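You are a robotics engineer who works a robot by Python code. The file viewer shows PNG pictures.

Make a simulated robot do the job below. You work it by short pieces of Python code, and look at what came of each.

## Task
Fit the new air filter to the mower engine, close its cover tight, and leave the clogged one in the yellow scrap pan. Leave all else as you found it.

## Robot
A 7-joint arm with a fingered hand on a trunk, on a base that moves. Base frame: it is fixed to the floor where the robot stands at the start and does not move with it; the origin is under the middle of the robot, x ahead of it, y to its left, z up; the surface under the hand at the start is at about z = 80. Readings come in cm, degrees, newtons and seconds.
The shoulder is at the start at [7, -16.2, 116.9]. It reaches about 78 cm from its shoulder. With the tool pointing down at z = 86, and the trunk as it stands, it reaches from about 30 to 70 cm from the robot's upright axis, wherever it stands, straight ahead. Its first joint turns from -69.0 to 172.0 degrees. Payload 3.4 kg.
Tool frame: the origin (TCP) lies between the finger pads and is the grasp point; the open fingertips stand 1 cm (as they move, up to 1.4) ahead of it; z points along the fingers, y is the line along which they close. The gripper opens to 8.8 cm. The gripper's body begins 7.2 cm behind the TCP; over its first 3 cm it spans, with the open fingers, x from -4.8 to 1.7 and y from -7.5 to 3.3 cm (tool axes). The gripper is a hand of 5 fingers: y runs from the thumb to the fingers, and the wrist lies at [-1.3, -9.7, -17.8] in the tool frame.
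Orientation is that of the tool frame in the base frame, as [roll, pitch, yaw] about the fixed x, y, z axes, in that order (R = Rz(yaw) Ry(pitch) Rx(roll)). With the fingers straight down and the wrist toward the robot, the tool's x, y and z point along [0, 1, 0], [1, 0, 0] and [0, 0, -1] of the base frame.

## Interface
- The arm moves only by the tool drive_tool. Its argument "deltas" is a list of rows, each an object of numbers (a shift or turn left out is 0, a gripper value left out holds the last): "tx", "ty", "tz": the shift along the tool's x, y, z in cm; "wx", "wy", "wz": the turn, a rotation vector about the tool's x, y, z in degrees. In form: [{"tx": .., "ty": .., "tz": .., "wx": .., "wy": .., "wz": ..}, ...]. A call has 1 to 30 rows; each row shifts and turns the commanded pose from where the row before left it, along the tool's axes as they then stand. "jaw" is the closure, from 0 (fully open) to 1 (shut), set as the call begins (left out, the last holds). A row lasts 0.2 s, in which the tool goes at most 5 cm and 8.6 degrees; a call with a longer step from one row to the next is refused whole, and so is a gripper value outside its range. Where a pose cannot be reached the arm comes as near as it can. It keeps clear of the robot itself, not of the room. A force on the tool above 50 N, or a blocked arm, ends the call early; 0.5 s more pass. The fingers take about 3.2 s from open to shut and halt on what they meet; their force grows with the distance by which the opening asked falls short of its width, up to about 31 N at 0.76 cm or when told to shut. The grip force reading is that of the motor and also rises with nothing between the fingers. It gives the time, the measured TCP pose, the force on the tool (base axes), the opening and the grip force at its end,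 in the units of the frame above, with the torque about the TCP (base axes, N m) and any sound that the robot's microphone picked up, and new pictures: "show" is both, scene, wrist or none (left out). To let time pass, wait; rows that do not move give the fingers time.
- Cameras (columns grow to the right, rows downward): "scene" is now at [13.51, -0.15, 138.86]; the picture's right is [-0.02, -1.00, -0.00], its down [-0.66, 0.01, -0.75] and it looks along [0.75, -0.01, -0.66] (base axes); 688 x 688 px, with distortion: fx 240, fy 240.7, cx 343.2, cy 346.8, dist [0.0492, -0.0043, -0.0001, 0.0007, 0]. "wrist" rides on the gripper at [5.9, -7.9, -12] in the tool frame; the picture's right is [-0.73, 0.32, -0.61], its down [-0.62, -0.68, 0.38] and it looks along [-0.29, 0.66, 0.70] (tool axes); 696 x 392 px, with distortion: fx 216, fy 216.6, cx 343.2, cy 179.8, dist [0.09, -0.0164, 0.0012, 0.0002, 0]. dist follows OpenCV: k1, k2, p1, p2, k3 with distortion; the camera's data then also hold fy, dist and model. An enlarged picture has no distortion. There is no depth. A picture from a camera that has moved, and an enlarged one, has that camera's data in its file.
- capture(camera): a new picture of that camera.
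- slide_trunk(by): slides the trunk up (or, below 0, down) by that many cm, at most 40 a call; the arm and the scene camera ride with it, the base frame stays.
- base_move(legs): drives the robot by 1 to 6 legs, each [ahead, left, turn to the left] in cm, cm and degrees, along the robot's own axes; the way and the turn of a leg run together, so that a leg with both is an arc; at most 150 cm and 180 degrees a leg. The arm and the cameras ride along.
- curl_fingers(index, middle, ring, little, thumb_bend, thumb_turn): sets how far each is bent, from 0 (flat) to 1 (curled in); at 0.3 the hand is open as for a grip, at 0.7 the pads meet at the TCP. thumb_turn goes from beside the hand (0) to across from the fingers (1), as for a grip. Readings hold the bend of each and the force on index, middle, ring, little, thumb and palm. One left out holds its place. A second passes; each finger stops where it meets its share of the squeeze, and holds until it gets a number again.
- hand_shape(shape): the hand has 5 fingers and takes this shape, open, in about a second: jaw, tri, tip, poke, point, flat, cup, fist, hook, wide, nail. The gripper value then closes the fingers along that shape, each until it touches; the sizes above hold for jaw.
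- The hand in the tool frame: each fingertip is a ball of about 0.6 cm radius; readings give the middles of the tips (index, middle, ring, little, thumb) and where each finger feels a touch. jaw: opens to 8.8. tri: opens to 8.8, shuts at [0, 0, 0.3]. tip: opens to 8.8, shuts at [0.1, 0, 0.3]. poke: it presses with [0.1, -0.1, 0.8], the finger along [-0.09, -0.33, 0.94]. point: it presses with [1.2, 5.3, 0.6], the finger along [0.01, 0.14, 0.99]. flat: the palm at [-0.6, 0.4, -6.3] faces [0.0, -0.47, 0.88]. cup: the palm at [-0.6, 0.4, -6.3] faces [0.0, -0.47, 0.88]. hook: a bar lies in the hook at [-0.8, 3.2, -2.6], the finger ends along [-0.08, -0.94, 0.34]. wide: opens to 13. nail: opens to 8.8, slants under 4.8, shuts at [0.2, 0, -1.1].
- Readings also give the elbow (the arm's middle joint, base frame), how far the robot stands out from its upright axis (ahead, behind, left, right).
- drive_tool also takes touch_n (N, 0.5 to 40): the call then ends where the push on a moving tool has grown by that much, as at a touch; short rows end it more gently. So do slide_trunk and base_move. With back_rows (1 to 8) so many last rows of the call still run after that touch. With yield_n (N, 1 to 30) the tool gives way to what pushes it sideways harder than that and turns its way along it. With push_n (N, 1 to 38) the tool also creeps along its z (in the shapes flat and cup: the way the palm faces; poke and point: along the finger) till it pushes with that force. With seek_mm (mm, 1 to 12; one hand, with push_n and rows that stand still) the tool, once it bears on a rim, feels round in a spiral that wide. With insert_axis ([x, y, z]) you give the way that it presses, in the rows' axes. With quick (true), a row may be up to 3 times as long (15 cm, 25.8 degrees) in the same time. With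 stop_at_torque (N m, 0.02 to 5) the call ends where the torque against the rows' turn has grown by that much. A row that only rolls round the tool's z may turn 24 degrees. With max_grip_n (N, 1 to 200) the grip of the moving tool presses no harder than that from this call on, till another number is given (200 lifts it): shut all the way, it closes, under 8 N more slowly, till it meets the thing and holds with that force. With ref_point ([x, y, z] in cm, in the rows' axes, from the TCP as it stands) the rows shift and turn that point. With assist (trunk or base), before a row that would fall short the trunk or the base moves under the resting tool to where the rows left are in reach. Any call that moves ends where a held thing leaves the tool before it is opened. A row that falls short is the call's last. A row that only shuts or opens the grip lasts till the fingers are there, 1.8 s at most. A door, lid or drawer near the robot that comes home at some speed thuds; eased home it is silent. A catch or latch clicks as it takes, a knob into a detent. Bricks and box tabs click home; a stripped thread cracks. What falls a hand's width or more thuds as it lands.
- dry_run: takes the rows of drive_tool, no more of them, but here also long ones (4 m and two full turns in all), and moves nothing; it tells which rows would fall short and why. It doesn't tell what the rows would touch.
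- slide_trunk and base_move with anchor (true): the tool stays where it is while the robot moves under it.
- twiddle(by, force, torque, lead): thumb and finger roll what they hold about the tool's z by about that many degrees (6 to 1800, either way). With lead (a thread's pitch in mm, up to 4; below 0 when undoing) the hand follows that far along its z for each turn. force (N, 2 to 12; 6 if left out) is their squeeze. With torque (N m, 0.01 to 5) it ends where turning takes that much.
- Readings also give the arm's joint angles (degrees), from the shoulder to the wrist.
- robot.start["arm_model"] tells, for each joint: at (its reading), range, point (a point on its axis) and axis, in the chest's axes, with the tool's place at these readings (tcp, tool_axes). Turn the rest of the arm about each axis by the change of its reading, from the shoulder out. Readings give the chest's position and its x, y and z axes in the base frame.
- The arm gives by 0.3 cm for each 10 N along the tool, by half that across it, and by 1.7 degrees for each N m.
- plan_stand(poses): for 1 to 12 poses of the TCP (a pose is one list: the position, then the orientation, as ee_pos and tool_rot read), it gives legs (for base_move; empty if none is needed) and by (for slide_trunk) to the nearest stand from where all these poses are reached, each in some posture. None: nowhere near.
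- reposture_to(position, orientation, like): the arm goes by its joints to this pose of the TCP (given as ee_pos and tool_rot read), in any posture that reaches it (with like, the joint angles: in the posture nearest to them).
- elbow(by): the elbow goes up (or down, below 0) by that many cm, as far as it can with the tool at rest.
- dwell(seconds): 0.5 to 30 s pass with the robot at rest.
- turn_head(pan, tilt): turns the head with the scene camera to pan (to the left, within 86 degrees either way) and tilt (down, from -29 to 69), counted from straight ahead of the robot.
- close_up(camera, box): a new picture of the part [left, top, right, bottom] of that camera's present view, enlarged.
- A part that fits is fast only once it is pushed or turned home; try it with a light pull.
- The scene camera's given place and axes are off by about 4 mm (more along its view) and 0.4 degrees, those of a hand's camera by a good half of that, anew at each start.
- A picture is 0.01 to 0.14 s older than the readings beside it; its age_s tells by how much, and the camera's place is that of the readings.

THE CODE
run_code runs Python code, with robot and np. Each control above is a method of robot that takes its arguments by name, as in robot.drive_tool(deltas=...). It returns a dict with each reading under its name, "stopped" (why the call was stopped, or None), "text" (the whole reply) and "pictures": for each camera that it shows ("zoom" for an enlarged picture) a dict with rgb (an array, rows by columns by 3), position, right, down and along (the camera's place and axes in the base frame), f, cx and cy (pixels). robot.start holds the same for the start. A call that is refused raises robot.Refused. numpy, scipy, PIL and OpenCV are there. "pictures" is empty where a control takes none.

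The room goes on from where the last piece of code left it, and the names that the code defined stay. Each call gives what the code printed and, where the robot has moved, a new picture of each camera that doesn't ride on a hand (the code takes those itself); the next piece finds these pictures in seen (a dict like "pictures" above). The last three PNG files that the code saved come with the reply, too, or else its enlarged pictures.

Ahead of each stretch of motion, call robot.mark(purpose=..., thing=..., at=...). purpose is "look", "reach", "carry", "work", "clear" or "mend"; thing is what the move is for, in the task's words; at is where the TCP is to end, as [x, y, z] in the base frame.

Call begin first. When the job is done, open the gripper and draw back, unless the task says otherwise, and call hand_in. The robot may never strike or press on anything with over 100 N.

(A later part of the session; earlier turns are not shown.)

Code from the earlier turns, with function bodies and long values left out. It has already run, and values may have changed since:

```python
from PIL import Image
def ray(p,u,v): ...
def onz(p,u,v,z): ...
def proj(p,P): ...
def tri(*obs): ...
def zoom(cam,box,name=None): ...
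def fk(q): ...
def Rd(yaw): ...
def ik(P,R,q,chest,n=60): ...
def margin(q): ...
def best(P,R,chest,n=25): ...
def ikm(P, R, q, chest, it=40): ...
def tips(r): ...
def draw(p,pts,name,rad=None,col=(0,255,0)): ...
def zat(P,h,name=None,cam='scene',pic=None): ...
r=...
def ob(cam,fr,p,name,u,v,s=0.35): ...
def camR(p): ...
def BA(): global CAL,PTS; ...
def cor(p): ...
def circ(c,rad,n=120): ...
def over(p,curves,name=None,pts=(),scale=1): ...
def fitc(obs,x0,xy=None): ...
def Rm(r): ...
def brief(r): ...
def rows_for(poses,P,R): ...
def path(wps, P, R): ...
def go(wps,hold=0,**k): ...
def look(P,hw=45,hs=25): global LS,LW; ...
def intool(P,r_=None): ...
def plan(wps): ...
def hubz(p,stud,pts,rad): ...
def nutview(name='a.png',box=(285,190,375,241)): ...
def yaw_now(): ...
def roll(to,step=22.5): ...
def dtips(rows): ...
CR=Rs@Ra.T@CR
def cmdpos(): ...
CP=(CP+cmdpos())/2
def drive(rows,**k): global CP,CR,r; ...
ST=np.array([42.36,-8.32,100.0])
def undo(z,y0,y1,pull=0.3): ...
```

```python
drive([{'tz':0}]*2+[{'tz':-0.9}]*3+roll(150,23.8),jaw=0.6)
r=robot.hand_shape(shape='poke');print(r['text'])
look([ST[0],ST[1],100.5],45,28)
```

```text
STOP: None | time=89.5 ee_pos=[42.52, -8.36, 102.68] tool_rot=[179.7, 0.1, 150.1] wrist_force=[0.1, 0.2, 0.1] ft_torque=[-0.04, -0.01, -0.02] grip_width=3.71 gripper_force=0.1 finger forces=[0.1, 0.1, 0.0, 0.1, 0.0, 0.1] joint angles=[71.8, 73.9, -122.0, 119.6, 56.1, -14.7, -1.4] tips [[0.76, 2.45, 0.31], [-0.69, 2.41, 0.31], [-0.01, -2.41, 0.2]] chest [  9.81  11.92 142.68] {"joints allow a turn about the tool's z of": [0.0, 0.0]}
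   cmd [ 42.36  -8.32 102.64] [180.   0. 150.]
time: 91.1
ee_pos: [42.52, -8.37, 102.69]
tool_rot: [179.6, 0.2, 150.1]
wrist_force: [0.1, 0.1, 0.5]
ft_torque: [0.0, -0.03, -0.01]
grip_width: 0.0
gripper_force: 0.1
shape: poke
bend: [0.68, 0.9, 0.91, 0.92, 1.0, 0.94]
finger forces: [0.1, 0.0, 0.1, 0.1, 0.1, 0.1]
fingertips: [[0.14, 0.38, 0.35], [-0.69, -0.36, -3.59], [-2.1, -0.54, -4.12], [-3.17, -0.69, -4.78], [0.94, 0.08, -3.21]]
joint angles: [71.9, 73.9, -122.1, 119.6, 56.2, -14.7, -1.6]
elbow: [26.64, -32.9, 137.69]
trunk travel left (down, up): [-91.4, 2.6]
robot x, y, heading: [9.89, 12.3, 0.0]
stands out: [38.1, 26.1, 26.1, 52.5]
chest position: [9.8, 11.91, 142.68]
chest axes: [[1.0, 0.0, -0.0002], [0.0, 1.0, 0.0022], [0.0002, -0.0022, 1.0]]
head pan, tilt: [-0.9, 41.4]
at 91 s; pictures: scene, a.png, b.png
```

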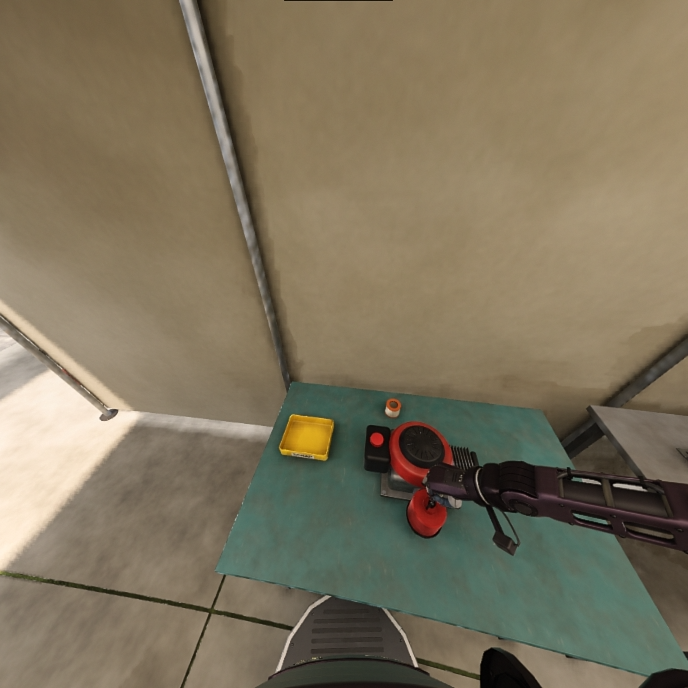

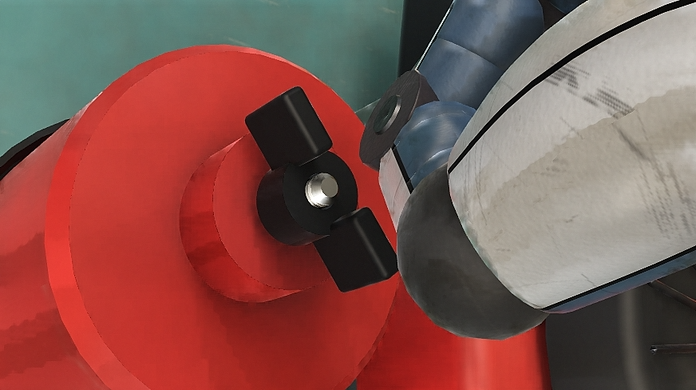

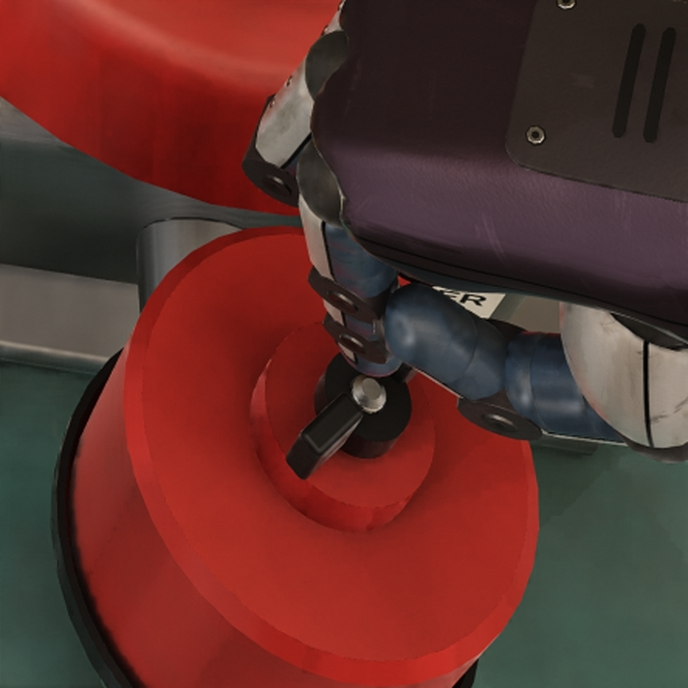

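```python
p=cor(LW);print(onz(p,329,186,100.05),tri((p,329,186),(cor(LS),370,392)))
a=onz(p,295,92,100.6);b=onz(p,391,268,100.6);print(a,b,np.degrees(np.arctan2(*(a-b)[1::-1])))
FT=np.array([0.15,0.42,0.3]);SY=150
def fpos(ang,z,rad=1.62): return np.array([ST[0]-0.05+rad*np.cos(np.radians(ang)),ST[1]+rad*np.sin(np.radians(ang)),z])-Rd(SY)@FT
def spin(a0,a1,z0,z1,pre=(),step=20,**k):
    n=int(np.ceil(abs(a1-a0)/step))
    poses=path(list(pre),CP,CR)+[(fpos(a0+(a1-a0)*i/n,z0+(z1-z0)*i/n),Rd(SY)) for i in range(1,n+1)]
    return drive(rows_for(poses,CP,CR),**k)
spin(45,45+440,100.0,100.1,pre=[(fpos(45,101.6),SY,1.0),(fpos(45,100.0),SY,0.6)],touch_n=12)
look([ST[0],ST[1],100],30,22)
```

```text
[ 42.38  -8.27 100.05] (array([ 42.3 ,  -8.27, 100.12]), [0.04, 0.04])
[ 41.4   -6.81 100.6 ] [ 43.25  -9.77 100.6 ] 122.06922867891687
STOP: stopped in row 21: the force on the tool changed by as much as was asked; the commanded pose now lies on the row's line, as far along as the tool got | time=96.3 ee_pos=[44.11, -10.3, 100.35] tool_rot=[179.7, 0.4, 150.2] wrist_force=[2.9, -6.6, 3.4] ft_torque=[0.02, 0.03, -0.01] grip_width=0.0 gripper_force=0.0 finger forces=[6.9, 0.0, 0.0, 0.1, 0.0, 0.0] joint angles=[73.1, 70.6, -126.3, 111.4, 71.8, -8.9, -17.1] tips [[0.18, 0.09, 0.28], [-0.63, -0.31, -3.96], [0.58, -0.35, -3.41]] chest [  9.79  11.74 142.72] {'touch': [[0.63, 0.4, -0.16], None, None, None, None], "joints allow a turn about the tool's z of": [0.0, 0.0], 'stopped in row 21': "the force on the tool changed by as much as was asked; the commanded pose now lies on the row's line, as far along as the tool got"}
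   cmd [ 43.88  -9.94 100.26] [180.   0. 150.]
at 97 s; pictures: scene, a.png, b.png
```

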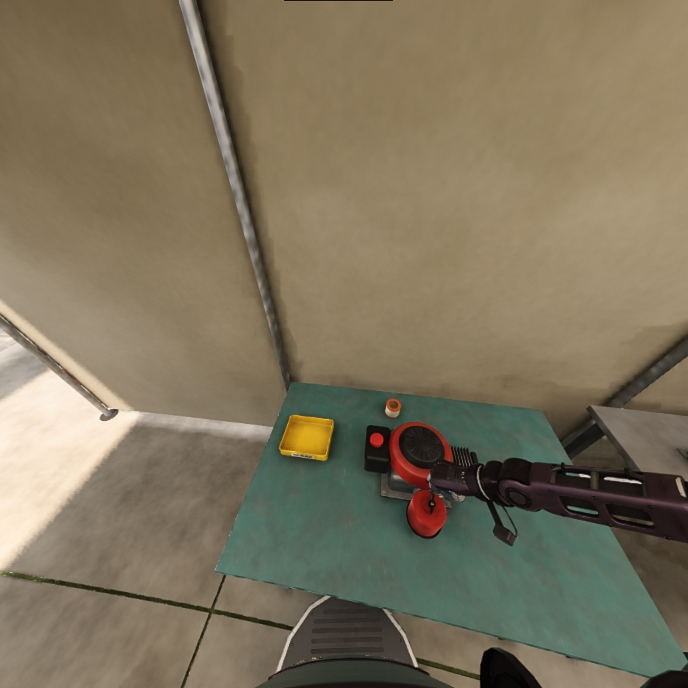

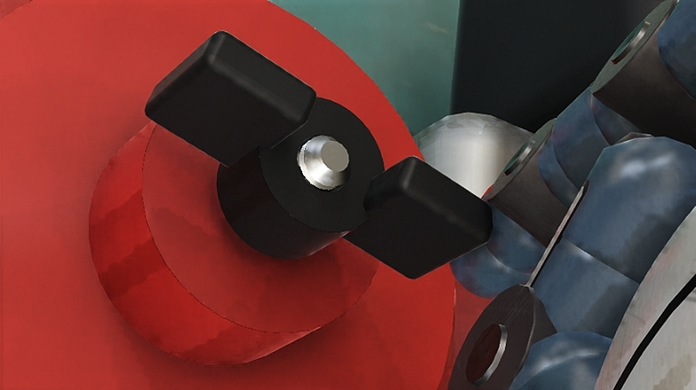

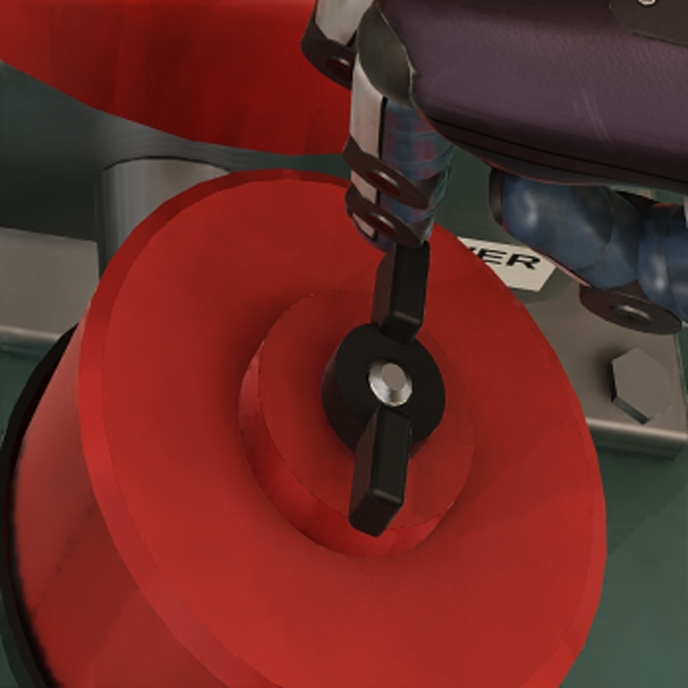

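```python
p=cor(LW);s=onz(p,335,156,100.05);print(s)
print('hub top',fitc([(LW,[(260,160),(268,197),(295,225),(330,233),(385,165),(370,125),(335,99)])],[*ST,0.8],s))
a=onz(p,215,45,100.7);b=onz(p,488,215,100.7);print(a,b,np.degrees(np.arctan2(*(b-a)[1::-1])))
print('boss top',fitc([(LW,[(142,190),(160,268),(215,320),(290,332),(350,308)])],[*ST,1.58]))
print(tips(r)[0]-s)
z=zat([ST[0],ST[1],100],16,None,'wrist')
Image.fromarray((255*(z['rgb']/255.)**0.55).astype(np.uint8)).save('a.png')
```

```text
[ 42.3   -8.18 100.05]
hub top (array([42.3 , -8.18, 99.81,  0.83]), np.float64(0.039))
[ 40.54  -7.55 100.7 ] [ 43.85  -8.83 100.7 ] -21.24856044704586
boss top (array([ 34.88, -14.23, 112.43,   0.  ]), np.float64(0.0))
[ 1.7  -1.95  0.02]
at 97 s; pictures: a.png
```

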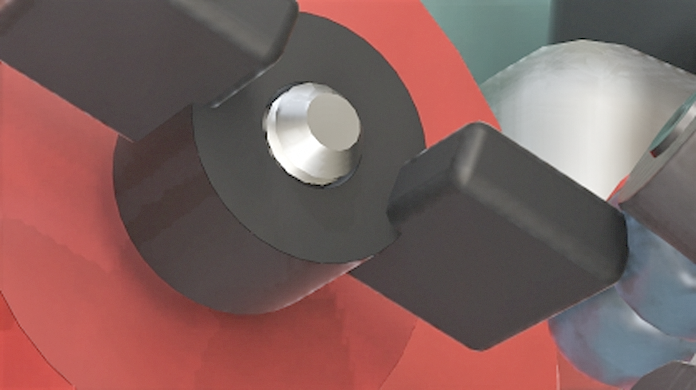

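```python
T=tips(r);tp=np.array(r['ee_pos'])+Rm(r)@np.array(r['touch'][0])
draw(cor(LS),[T[0],T[4],tp,ST],'a.png',0.55);draw(cor(LW),[T[0],T[4],tp,ST],'b.png',0.55)
p=cor(LS);a=onz(p,412,242,100.6);b=onz(p,386,503,100.6);print(a,b,np.degrees(np.arctan2(*(a-b)[1::-1])))
print(r['text'])
```

```text
[ 43.97  -8.93 100.6 ] [ 40.56  -7.54 100.6 ] -22.084000819152486
time: 96.3
ee_pos: [44.11, -10.3, 100.35]
tool_rot: [179.7, 0.4, 150.2]
wrist_force: [2.9, -6.6, 3.4]
ft_torque: [0.02, 0.03, -0.01]
grip_width: 0.0
gripper_force: 0.0
shape: poke
bend: [0.71, 0.93, 0.95, 0.96, 1.0, 1.0]
finger forces: [6.9, 0.0, 0.0, 0.1, 0.0, 0.0]
fingertips: [[0.18, 0.09, 0.28], [-0.63, -0.31, -3.96], [-2.05, -0.6, -4.6], [-3.17, -0.67, -5.1], [0.58, -0.35, -3.41]]
touch: [[0.63, 0.4, -0.16], -, -, -, -]
joint angles: [73.1, 70.6, -126.3, 111.4, 71.8, -8.9, -17.1]
elbow: [28.02, -32.16, 137.57]
joints allow a turn about the tool's z of: [0.0, 0.0]
trunk travel left (down, up): [-91.4, 2.6]
robot x, y, heading: [9.9, 12.3, 0.0]
stands out: [39.7, 26.1, 26.1, 52.1]
chest position: [9.79, 11.74, 142.72]
chest axes: [[1.0, 0.0003, -0.0006], [-0.0003, 1.0, 0.0036], [0.0006, -0.0036, 1.0]]
head pan, tilt: [-0.9, 41.4]
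stopped in row 21: the force on the tool changed by as much as was asked; the commanded pose now lies on the row's line, as far along as the tool got
at 97 s; pictures: a.png, b.png
```

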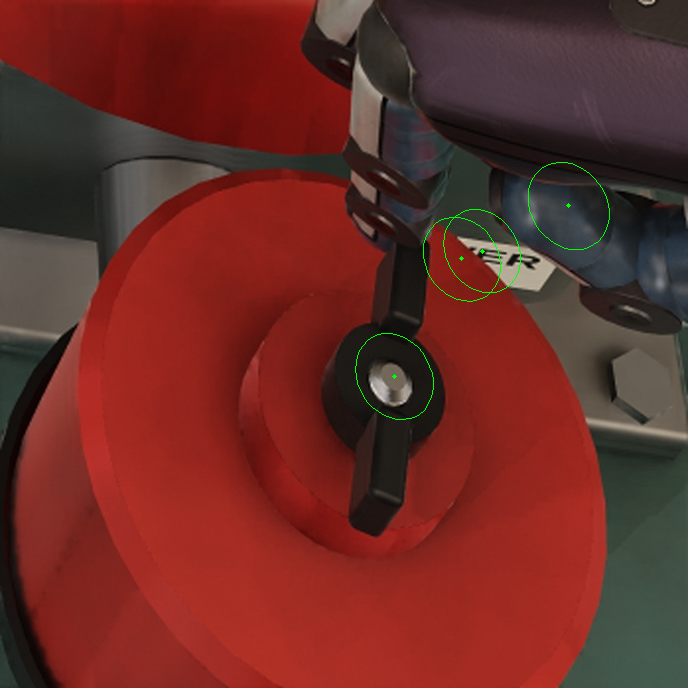

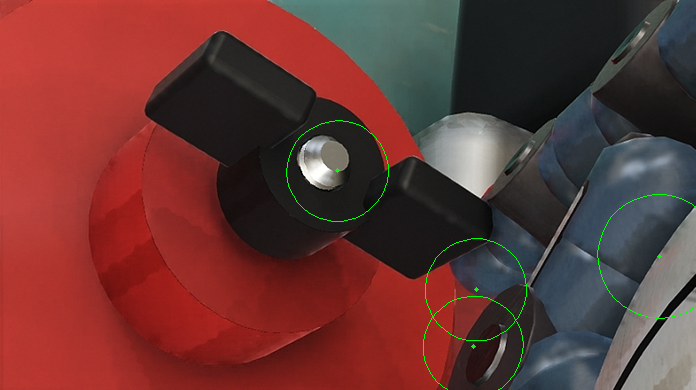

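```python
r2=robot.capture(camera='wrist');print({k:v for k,v in r2.items() if k!='pictures'})
if 'fingertips' in r2: r=r2
CP=cmdpos();print(CP)
robot.mark(purpose='mend',thing='wing nut of the air filter cover',at=[42.4,-8.3,99.8])
go([(CP+[0.3,0,0.7],150,1.0),(CP+[0.1,0.2,1.7],152,1.2),([ST[0],ST[1],102.3],158,1.2)])
r=robot.hand_shape(shape='tri');brief(r);CP=cmdpos();print(CP)
look([ST[0],ST[1],100],30,22)
```

```text
{'stopped': None, 'text': 'taken', 'taken': ''}
[ 43.91  -9.9  100.25]
STOP: None | time=98.0 ee_pos=[42.2, -8.48, 102.39] tool_rot=[179.6, 0.0, 158.3] wrist_force=[0.4, 0.2, 0.6] ft_torque=[-0.01, 0.01, 0.0] grip_width=0.0 gripper_force=0.1 finger forces=[0.1, 0.0, 0.0, 0.0, 0.1, 0.0] joint angles=[73.3, 72.7, -123.1, 116.8, 82.4, -15.4, -32.8] tips [[0.18, 0.09, 0.28], [-0.63, -0.31, -3.96], [0.58, -0.35, -3.41]] chest [  9.85  12.03 142.71] {"joints allow a turn about the tool's z of": [0.0, 0.0]}
   cmd [ 42.36  -8.32 102.3 ] [180.   0. 158.]
STOP: None | time=98.9 ee_pos=[42.22, -8.48, 102.38] tool_rot=[179.6, -0.1, 158.2] wrist_force=[0.1, -0.3, 0.8] ft_torque=[-0.01, -0.01, -0.01] grip_width=8.05 gripper_force=0.0 finger forces=[0.0, 0.0, 0.1, 0.0, 0.1, 0.0] joint angles=[73.4, 72.7, -123.1, 116.7, 82.5, -15.4, -32.8] tips [[0.5, 4.75, 0.24], [-0.75, 4.59, 0.47], [0.05, -4.84, 0.23]] chest [  9.87  12.03 142.71] {}
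[ 42.17  -8.47 102.37]
at 99 s; pictures: scene, a.png, b.png
```

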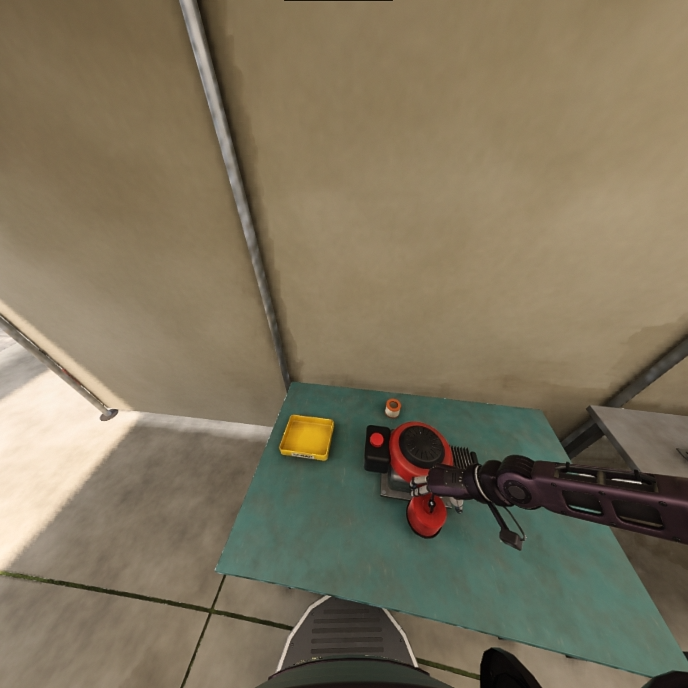

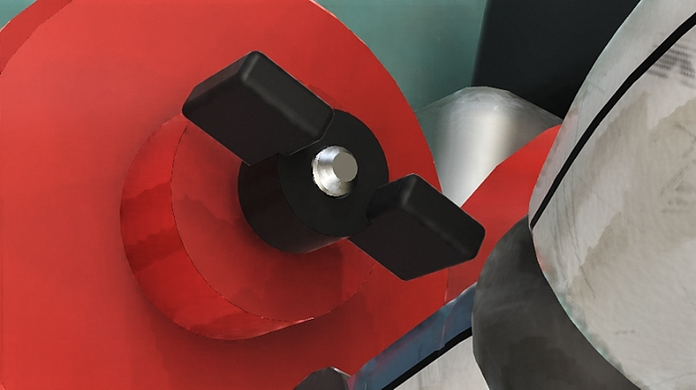

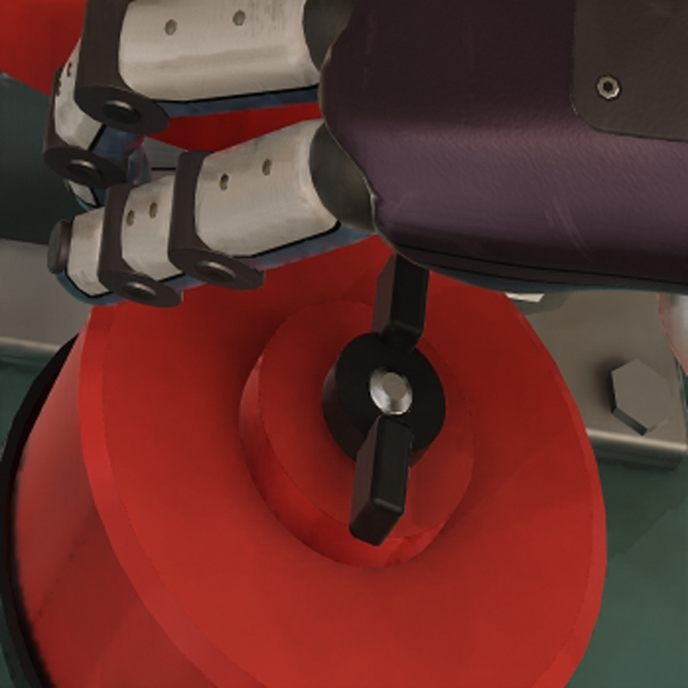

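```python
CP=np.array([42.19,-8.47,102.38])
robot.mark(purpose='work',thing='wing nut of the air filter cover',at=[42.4,-8.3,99.8])
go([([ST[0],ST[1],99.74],158,0.6)],hold=10,jaw=1.0,max_grip_n=10)
a=nutview('a.png')
assert r['grip_width']<1.1
rows=roll(326,21.5)+[{'tz':-0.15}]*2
t=robot.dry_run(deltas=rows)['text'];assert t.startswith('every'),t
drive(rows);b=nutview('b.png');n8=(a,b)
```

```text
STOP: None | time=102.4 ee_pos=[42.41, -8.44, 99.62] tool_rot=[179.6, -0.1, 158.2] wrist_force=[0.7, -0.6, -0.3] ft_torque=[0.01, 0.0, 0.02] grip_width=0.81 gripper_force=6.4 finger forces=[3.6, 4.4, 0.0, 0.0, 6.4, 0.0] joint angles=[66.3, 69.5, -119.7, 111.7, 84.3, -12.4, -36.3] tips [[0.68, 0.85, 0.38], [-0.65, 0.87, 0.36], [0.02, -1.18, 0.24]] chest [  9.88  12.06 142.76] {'mean force': [0.1, 0.43, 0.16], 'touch': [[0.49, 0.51, 0.42], [-0.49, 0.61, 0.41], None, None, [-0.02, -0.88, 0.23]], "joints allow a turn about the tool's z of": [0.0, 0.0]}
   cmd [42.36 -8.32 99.74] [180.   0. 158.]
STOP: None | time=105.2 ee_pos=[42.37, -8.38, 100.1] tool_rot=[-179.9, 0.1, -33.9] wrist_force=[-1.0, -1.3, -0.7] ft_torque=[0.05, 0.0, 0.01] grip_width=0.84 gripper_force=6.6 finger forces=[5.3, 5.8, 0.0, 0.1, 5.5, 0.0] joint angles=[84.8, 27.0, -140.1, 105.8, 86.0, -74.6, -155.6] tips [[0.87, 0.77, 0.31], [-0.77, 0.76, 0.32], [-0.01, -1.27, 0.21]] chest [  9.88  11.95 142.72] {'touch': [[0.45, 0.66, 0.3], [-0.58, 0.46, 0.31], None, None, [0.12, -0.8, 0.27]], "joints allow a turn about the tool's z of": [160.0, -40.0]}
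   cmd [ 42.36  -8.32 100.04] [180.   0. -34.]
at 105 s; pictures: scene, a.png, b.png
```

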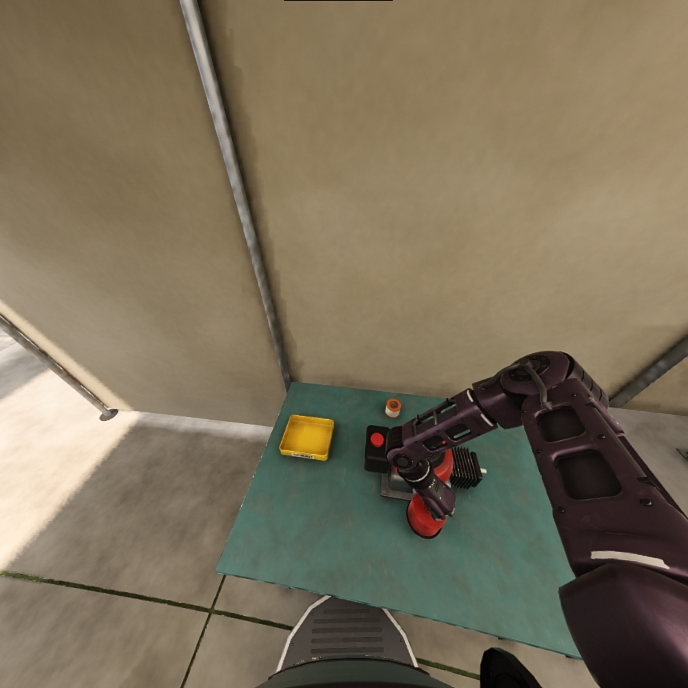

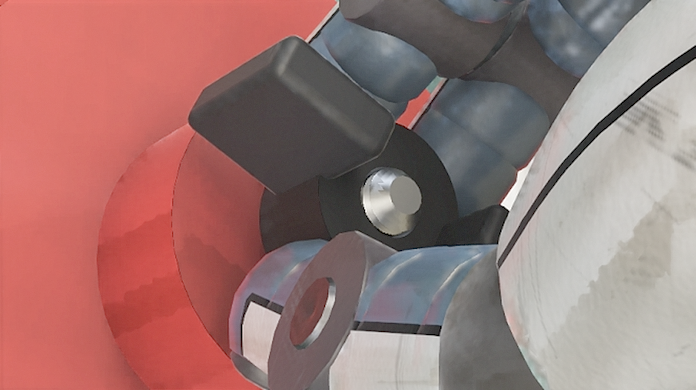

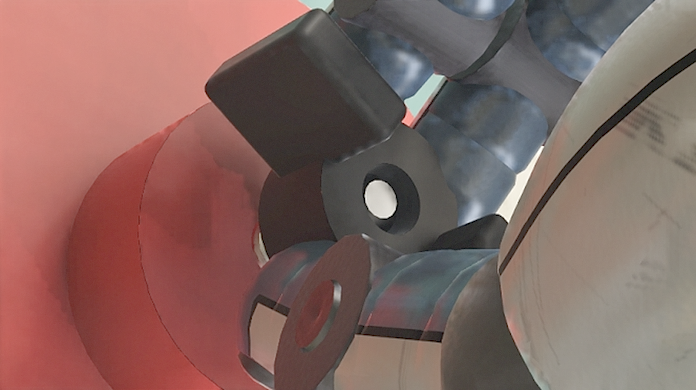

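```python
NUT=np.array([43.0,19.0])
robot.mark(purpose='carry',thing='wing nut of the air filter cover',at=[43,19,80.9])
drive([{'tz':-0.3}]*4+[{'tz':-0.6}]*2)
n9=nutview('a.png');Wc=robot.capture(camera='wrist')['pictures']['wrist'];Image.fromarray(Wc['rgb']).save('b.png')
wzc=zat([ST[0],ST[1],94],75,'c.png','wrist')
rows=plan([([42.4,-5,103.5],250,3,13),([42.6,5,101],185,3,13),([43,16,92],145,3,13),([43,19,86],140,2.5),([43,19,82.5],140,1.5)])
print(len(rows),robot.dry_run(deltas=rows)['text'])
```

```text
STOP: None | time=107.1 ee_pos=[42.37, -8.27, 102.42] tool_rot=[-179.9, 0.1, -34.0] wrist_force=[-1.1, 1.1, -0.8] ft_torque=[-0.04, 0.0, 0.02] grip_width=0.66 gripper_force=10.1 finger forces=[6.3, 5.6, 0.0, 0.0, 8.7, 0.0] joint angles=[88.2, 28.5, -139.4, 109.6, 87.4, -76.5, -155.1] tips [[0.78, 0.83, 0.35], [-0.76, 0.81, 0.33], [-0.01, -1.27, 0.21]] chest [  9.91  11.97 142.72] {'touch': [[0.6, 0.55, 0.41], [-0.46, 0.48, 0.37], None, None, [0.13, -0.78, 0.3]], "joints allow a turn about the tool's z of": [160.0, -40.0]}
   cmd [ 42.36  -8.32 102.44] [180.   0. -34.]
22 every row is in reach
fingertips at the last pose, as now bent (base frame): [[42.9, 20.1, 82.1], [44.1, 19.1, 82.2], [44.3, 17.3, 88.0], [45.0, 16.6, 88.4], [42.2, 18.0, 82.3]]
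at 107 s; pictures: scene, a.png, b.png, c.png
```

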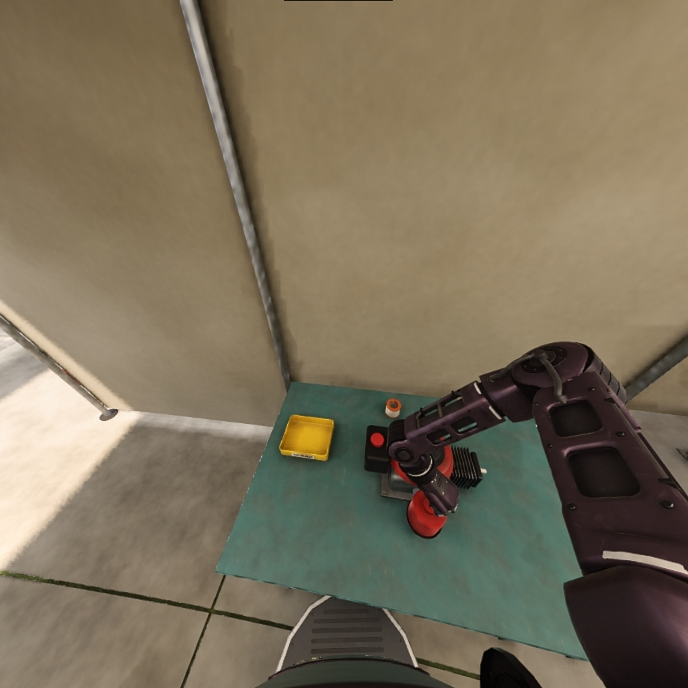

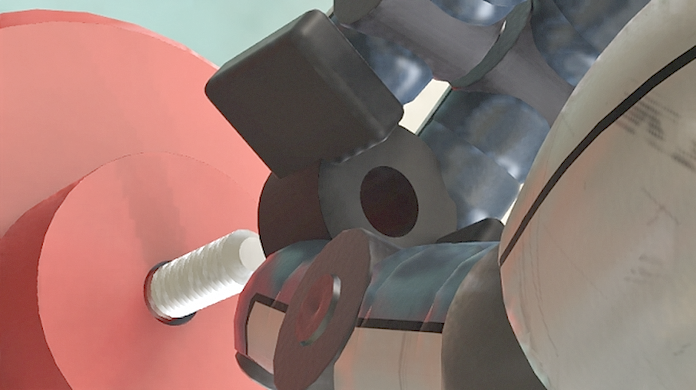

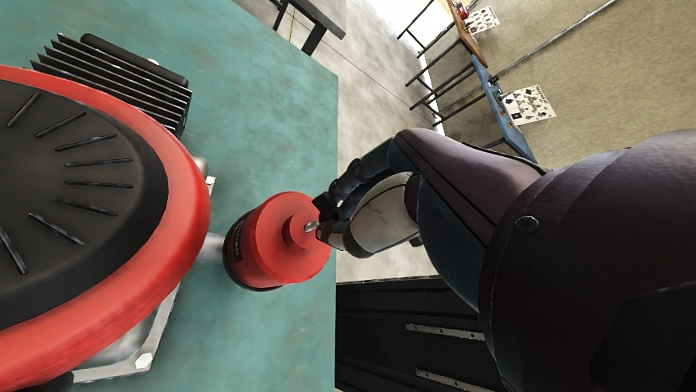

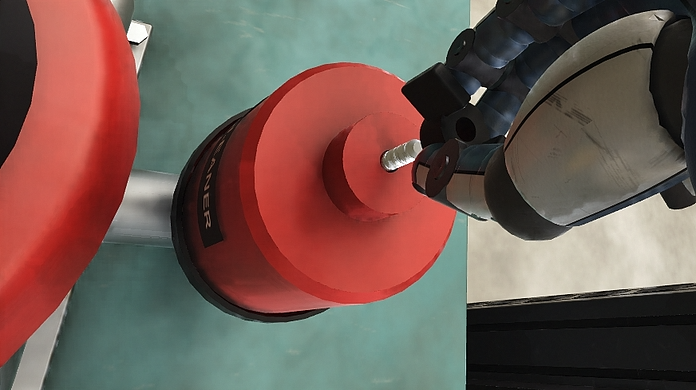

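```python
drive(rows,quick=True)
n10=nutview('a.png')
drive([{'tz':0.2}]*11,touch_n=2.5)
n11=nutview('b.png')
```

```text
STOP: None | time=112.1 ee_pos=[43.0, 18.95, 82.35] tool_rot=[179.8, 0.1, 140.2] wrist_force=[-0.5, -0.1, -0.5] ft_torque=[0.03, 0.02, 0.01] grip_width=0.77 gripper_force=10.3 finger forces=[7.3, 6.0, 0.1, 0.1, 9.3, 0.0] joint angles=[21.4, 15.2, -81.5, 71.7, 3.5, -28.9, 34.9] tips [[0.87, 0.9, 0.34], [-0.72, 0.83, 0.3], [0.08, -1.21, 0.17]] chest [  9.89  12.13 142.84] {'touch': [[0.63, 0.55, 0.25], [-0.41, 0.48, 0.25], None, None, [0.1, -0.78, 0.22]], "joints allow a turn about the tool's z of": [60.0, -40.0]}
   cmd [43.  19.  82.5] [180.   0. 140.]
STOP: stopped in row 10: the force on the tool changed by as much as was asked; the commanded pose now lies on the row's line, as far along as the tool got | time=114.6 ee_pos=[42.99, 19.02, 80.94] tool_rot=[179.8, 0.0, 140.0] wrist_force=[-0.1, 0.2, -0.6] ft_torque=[0.0, 0.01, -0.02] grip_width=0.85 gripper_force=9.5 finger forces=[7.9, 4.5, 0.1, 0.0, 9.3, 0.0] joint angles=[20.6, 13.0, -81.0, 66.4, 2.5, -25.5, 34.9] tips [[0.87, 0.9, 0.34], [-0.73, 0.77, 0.33], [0.08, -1.21, 0.17]] chest [  9.87  12.14 142.84] {'touch': [[0.59, 0.66, 0.27], [-0.52, 0.5, 0.4], None, None, [0.24, -0.78, 0.2]], "joints allow a turn about the tool's z of": [60.0, -40.0], 'stopped in row 10': "the force on the tool changed by as much as was asked; the commanded pose now lies on the row's line, as far along as the tool got"}
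   cmd [42.98 18.94 80.97] [180.   0. 140.]
at 115 s; pictures: scene, a.png, b.png
```

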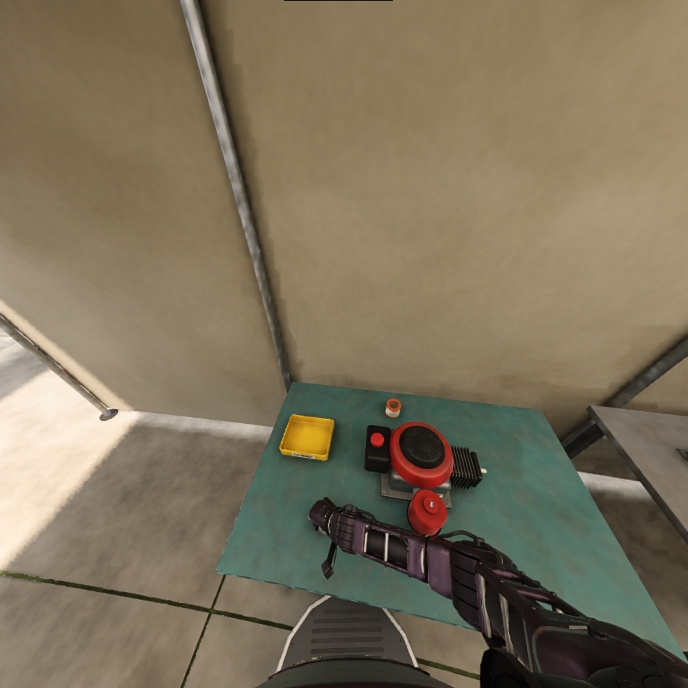

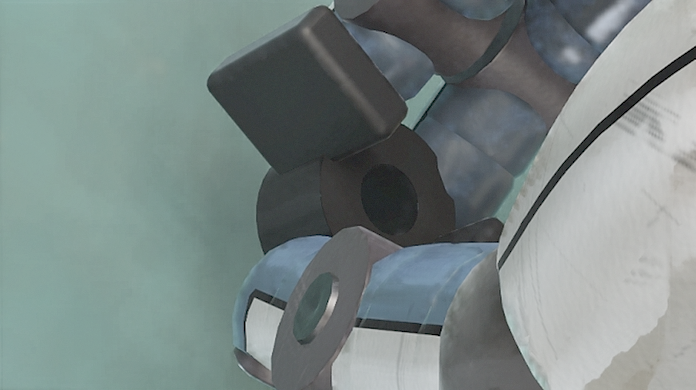

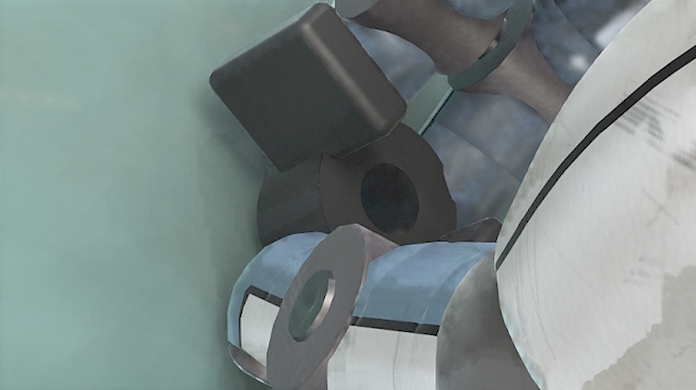

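```python
robot.mark(purpose='clear',thing='wing nut of the air filter cover',at=[43,19,84])
drive([{'tz':0}]*4+[{'tz':-0.4},{'tz':-0.8},{'tz':-1.5}],jaw=0.36)
wn=zat([43,19,80.8],30,'c.png','wrist');rN=r
robot.mark(purpose='reach',thing='air filter cover',at=[42.4,-8.3,98.0])
rows=plan([([43,17,93],150,3.5,13),([42.6,5,102.5],195,3.5,13),([42.4,-6,103.5],260,3,14),([ST[0],ST[1],102],280,1.5,13),([ST[0],ST[1],98.0],280,0.9)])
t=robot.dry_run(deltas=rows)['text'];print(len(rows),t);assert t.startswith('every')
drive(rows,quick=True)
look([ST[0],ST[1],98],50,25)
```

```text
STOP: None | time=118.0 ee_pos=[42.94, 18.93, 83.8] tool_rot=[179.8, 0.1, 139.8] wrist_force=[0.7, -0.6, 0.4] ft_torque=[0.03, 0.0, 0.01] grip_width=5.6 gripper_force=0.2 finger forces=[0.0, 0.0, 0.0, 0.0, 0.1, 0.0] joint angles=[21.5, 16.5, -81.0, 75.9, 4.3, -31.8, 34.3] tips [[0.76, 3.42, 0.33], [-0.82, 3.51, 0.33], [0.12, -3.48, 0.26]] chest [  9.88  12.13 142.84] {"joints allow a turn about the tool's z of": [70.0, -40.0]}
   cmd [42.98 18.94 83.67] [180.   0. 140.]
20 every row is in reach
fingertips at the last pose, as now bent (base frame): [[39.2, -9.7, 97.7], [38.8, -8.1, 97.7], [42.6, -6.1, 102.6], [42.5, -5.1, 103.2], [45.8, -7.7, 97.8]]
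STOP: None | time=122.3 ee_pos=[42.44, -8.33, 97.92] tool_rot=[180.0, -0.1, -79.8] wrist_force=[-1.0, -1.1, 1.7] ft_torque=[0.03, 0.04, 0.0] grip_width=5.6 gripper_force=0.1 finger forces=[0.0, 1.3, 0.0, 0.1, 0.0, 0.0] joint angles=[74.9, 37.2, -125.8, 91.4, 103.0, -72.6, -141.2] tips [[0.76, 3.42, 0.33], [-0.82, 3.51, 0.33], [0.12, -3.48, 0.26]] chest [  9.76  12.07 142.71] {'touch': [None, [-1.07, 3.57, 1.04], None, None, None], "joints allow a turn about the tool's z of": [180.0, -90.0]}
   cmd [42.36 -8.32 98.  ] [180.   0. -80.]
at 122 s; pictures: scene, c.png, a.png, b.png
```

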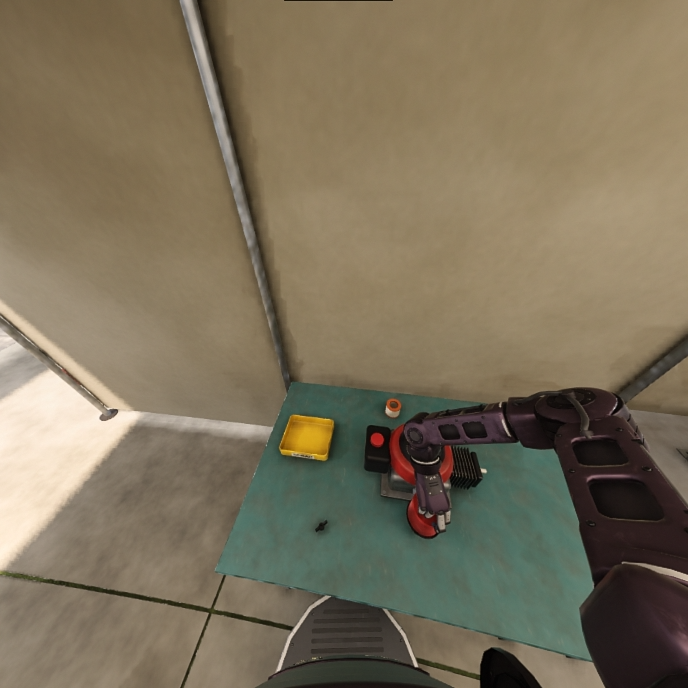

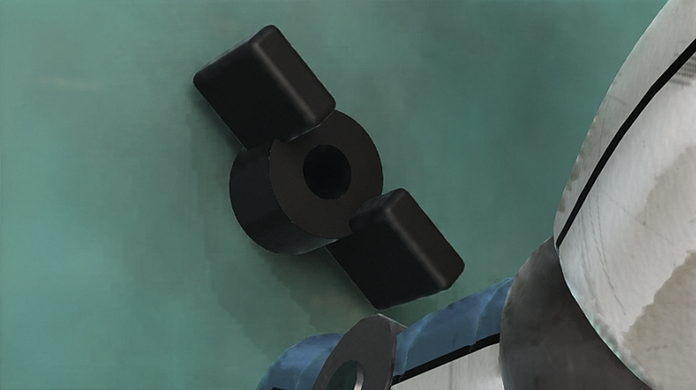

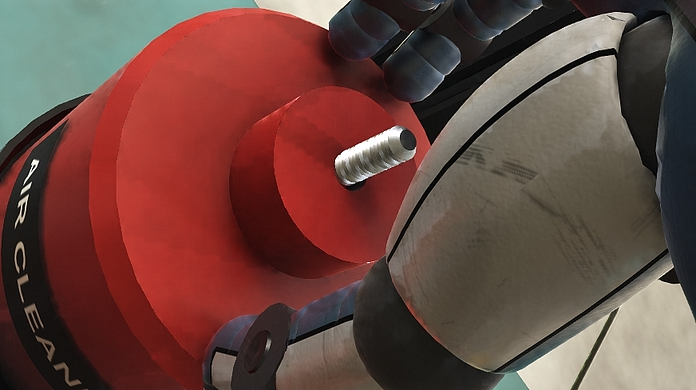

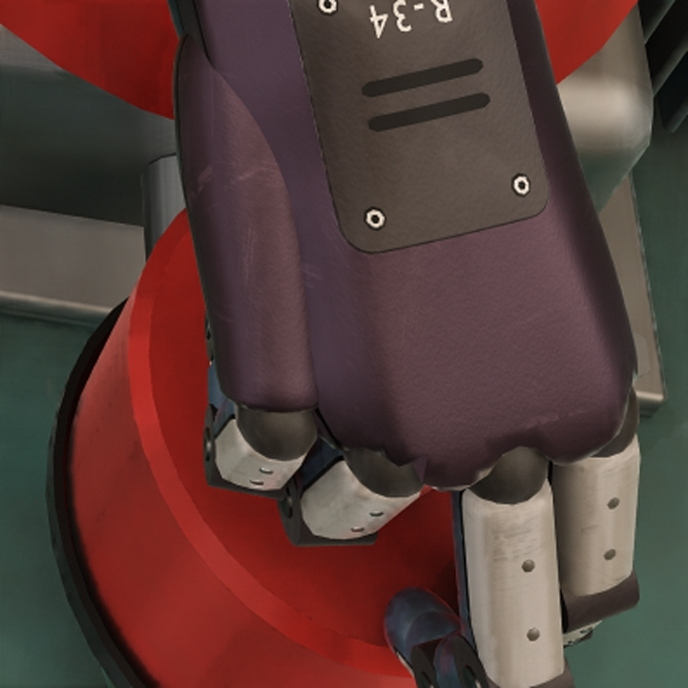

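```python
go([([ST[0],ST[1],98.15],280,0.3)],hold=8,jaw=1.0,max_grip_n=15)
CB=(235,170,395,260)
c0=nutview('a.png',CB);rC0=r
robot.mark(purpose='carry',thing='air filter cover',at=[41,9,88])
drive([{'tz':-0.3}]*3+[{'tz':-0.5}]*5,touch_n=12)
c1=nutview('b.png',CB)
zat([ST[0],ST[1],95],35,'c.png');
```

```text
STOP: None | time=125.0 ee_pos=[42.42, -8.29, 98.22] tool_rot=[-179.9, -0.1, -79.9] wrist_force=[0.3, -0.4, -0.5] ft_torque=[0.02, 0.03, 0.01] grip_width=2.27 gripper_force=15.0 finger forces=[8.1, 6.0, 0.0, 0.1, 14.1, 0.0] joint angles=[75.1, 37.3, -125.7, 91.9, 102.9, -72.6, -140.7] tips [[0.84, 1.82, 0.25], [-0.68, 1.61, 0.34], [0.0, -2.0, 0.19]] chest [  9.76  12.06 142.7 ] {'mean force': [-0.24, 0.1, -0.01], 'touch': [[0.81, 1.45, 0.35], [-0.56, 1.37, 0.29], None, None, [0.03, -1.61, 0.21]], "joints allow a turn about the tool's z of": [120.0, -90.0]}
   cmd [42.36 -8.32 98.15] [180.   0. -80.]
STOP: None | time=127.0 ee_pos=[42.51, -8.28, 101.62] tool_rot=[-179.7, -0.1, -79.8] wrist_force=[0.4, 0.3, -0.6] ft_torque=[-0.01, -0.05, -0.01] grip_width=2.27 gripper_force=14.7 finger forces=[8.2, 6.1, 0.0, 0.0, 14.2, 0.1] joint angles=[80.3, 39.9, -126.0, 97.9, 104.3, -74.9, -138.5] tips [[0.84, 1.82, 0.25], [-0.76, 1.52, 0.29], [0.0, -2.0, 0.19]] chest [  9.98  12.08 142.77] {'touch': [[0.76, 1.38, 0.31], [-0.56, 1.28, 0.33], None, None, [0.06, -1.59, 0.19]], "joints allow a turn about the tool's z of": [110.0, -80.0]}
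   cmd [ 42.36  -8.32 101.55] [180.   0. -80.]
at 127 s; pictures: scene, a.png, b.png, c.png
```

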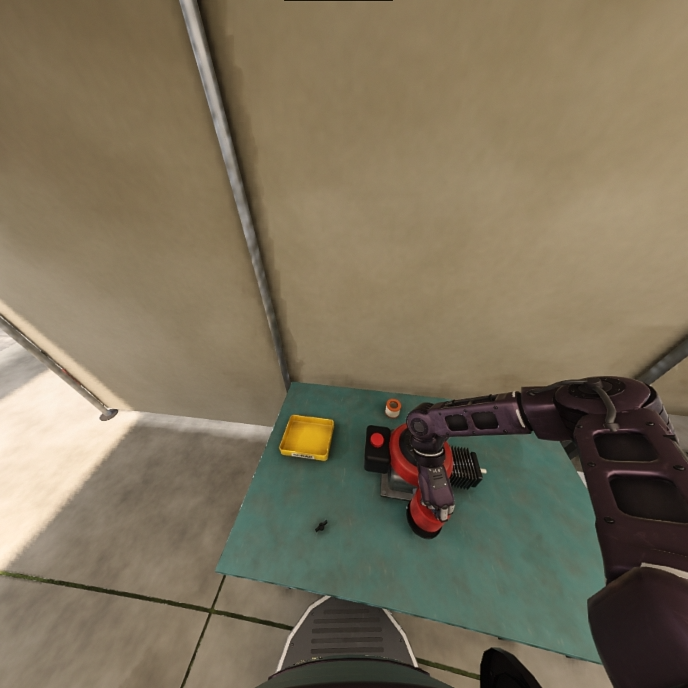

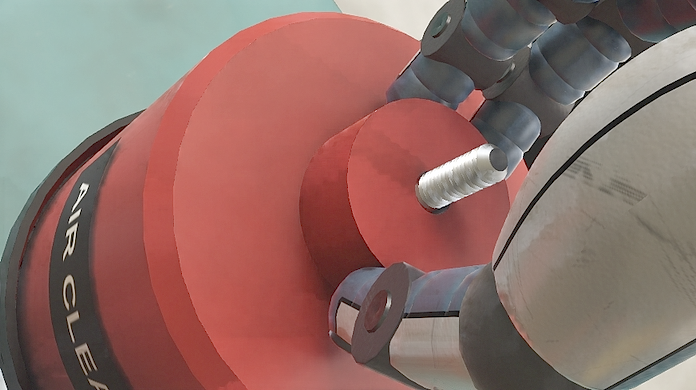

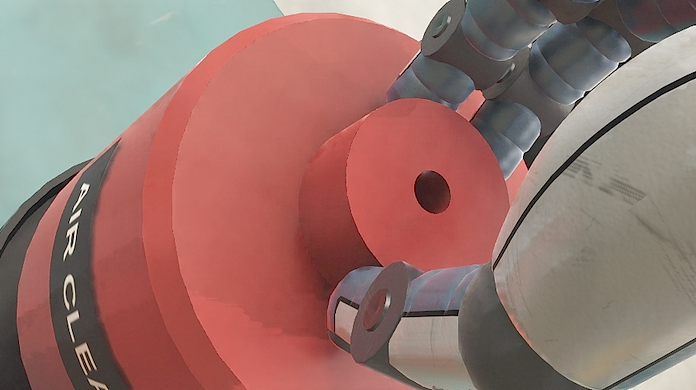

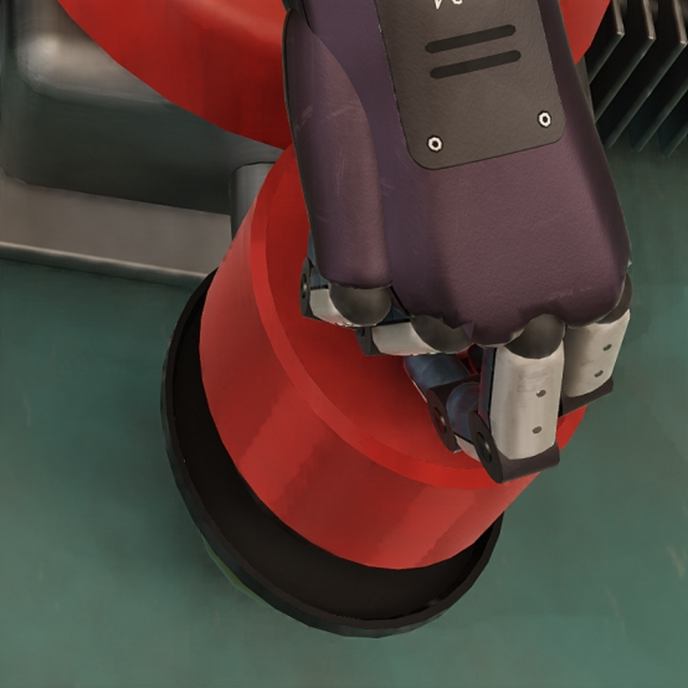

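```python
zc=zat([ST[0],ST[1],95],35)
print('cover bottom',fitc([(zc,[(200,350),(212,420),(250,492),(310,548),(390,569),(450,558),(490,528)])],[ST[0],ST[1],93,4],ST+[0.1,0,0]))
print('base rim top outer',fitc([(zc,[(167,380),(180,460),(230,545),(300,602),(380,622),(450,603),(495,550),(190,300)])],[ST[0],ST[1],90,4.4],ST))
rows=plan([([ST[0],ST[1],110.2],235,1.2,8),([42.2,-2,111],195,2.5,13),([41.5,7,107],150,3,13),([41,9.5,98],122,3,13),([41,9.5,90.5],120,2)])
t=robot.dry_run(deltas=rows)['text'];print(len(rows),t)
```

```text
cover bottom (array([42.46, -8.32, 93.23,  3.96]), np.float64(0.059))
base rim top outer (array([42.35, -8.32, 90.66,  4.38]), np.float64(0.058))
24 every row is in reach
fingertips at the last pose, as now bent (base frame): [[42.1, 11.1, 90.2], [42.7, 9.7, 90.2], [41.6, 7.5, 96.0], [42.1, 6.6, 96.4], [39.2, 8.5, 90.3]]
at 127 s; pictures: scene, 212_zoom.png
```

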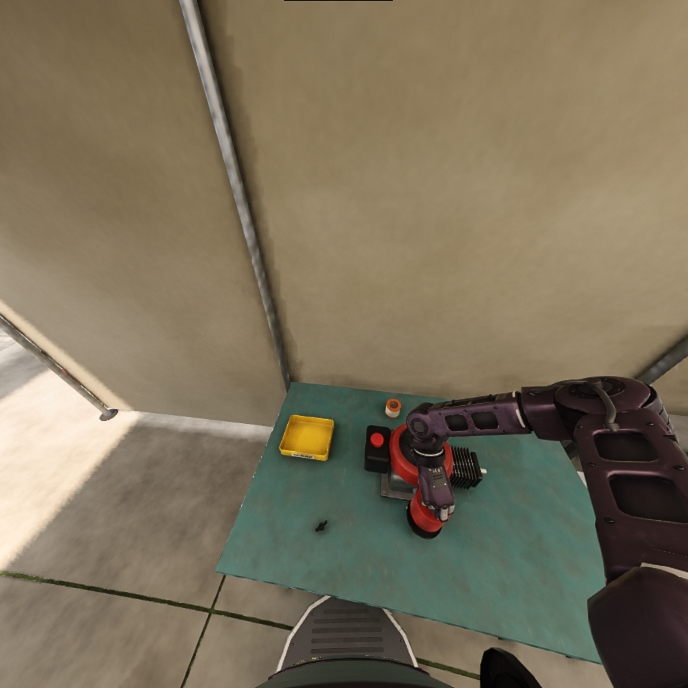

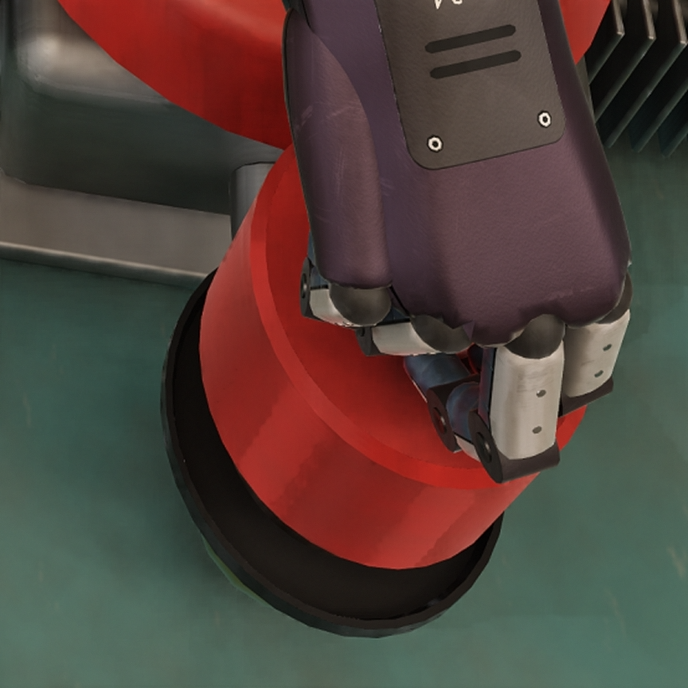

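```python
drive(rows,quick=True)
drive([{'tz':0.4}]*3+[{'tz':0.2}]*8,touch_n=3)
c2=nutview('a.png',CB)
zo=zat([ST[0],ST[1],94],28,'b.png')
```

```text
STOP: None | time=132.9 ee_pos=[40.88, 9.34, 90.45] tool_rot=[179.9, -0.1, 120.0] wrist_force=[-0.2, -0.2, -0.3] ft_torque=[0.01, 0.01, 0.03] grip_width=2.24 gripper_force=15.9 finger forces=[7.9, 6.1, 0.1, 0.0, 14.1, 0.0] joint angles=[29.1, 36.4, -94.9, 106.6, -9.8, -53.2, 72.7] tips [[0.84, 1.82, 0.25], [-0.84, 1.6, 0.32], [0.0, -2.0, 0.19]] chest [  9.72  12.14 142.78] {'touch': [[0.77, 1.42, 0.3], [-0.74, 1.3, 0.28], None, None, [-0.01, -1.61, 0.12]], "joints allow a turn about the tool's z of": [70.0, -70.0]}
   cmd [41.   9.5 90.5] [180.   0. 120.]
STOP: stopped in row 10: the force on the tool changed by as much as was asked; the commanded pose now lies on the row's line, as far along as the tool got | time=135.4 ee_pos=[41.14, 9.58, 88.35] tool_rot=[179.9, -0.1, 120.0] wrist_force=[0.5, -0.1, -1.2] ft_torque=[0.0, 0.0, 0.01] grip_width=2.25 gripper_force=15.0 finger forces=[8.4, 6.1, 0.0, 0.0, 14.5, 0.1] joint angles=[27.4, 34.6, -94.2, 101.2, -11.5, -49.8, 73.5] tips [[0.79, 1.73, 0.32], [-0.84, 1.6, 0.32], [-0.09, -1.98, 0.2]] chest [  9.74  12.14 142.77] {'touch': [[0.78, 1.4, 0.31], [-0.72, 1.33, 0.24], None, None, [-0.03, -1.65, 0.21]], "joints allow a turn about the tool's z of": [80.0, -280.0], 'stopped in row 10': "the force on the tool changed by as much as was asked; the commanded pose now lies on the row's line, as far along as the tool got"}
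   cmd [40.96  9.54 88.42] [180.   0. 120.]
at 135 s; pictures: scene, a.png, b.png
```

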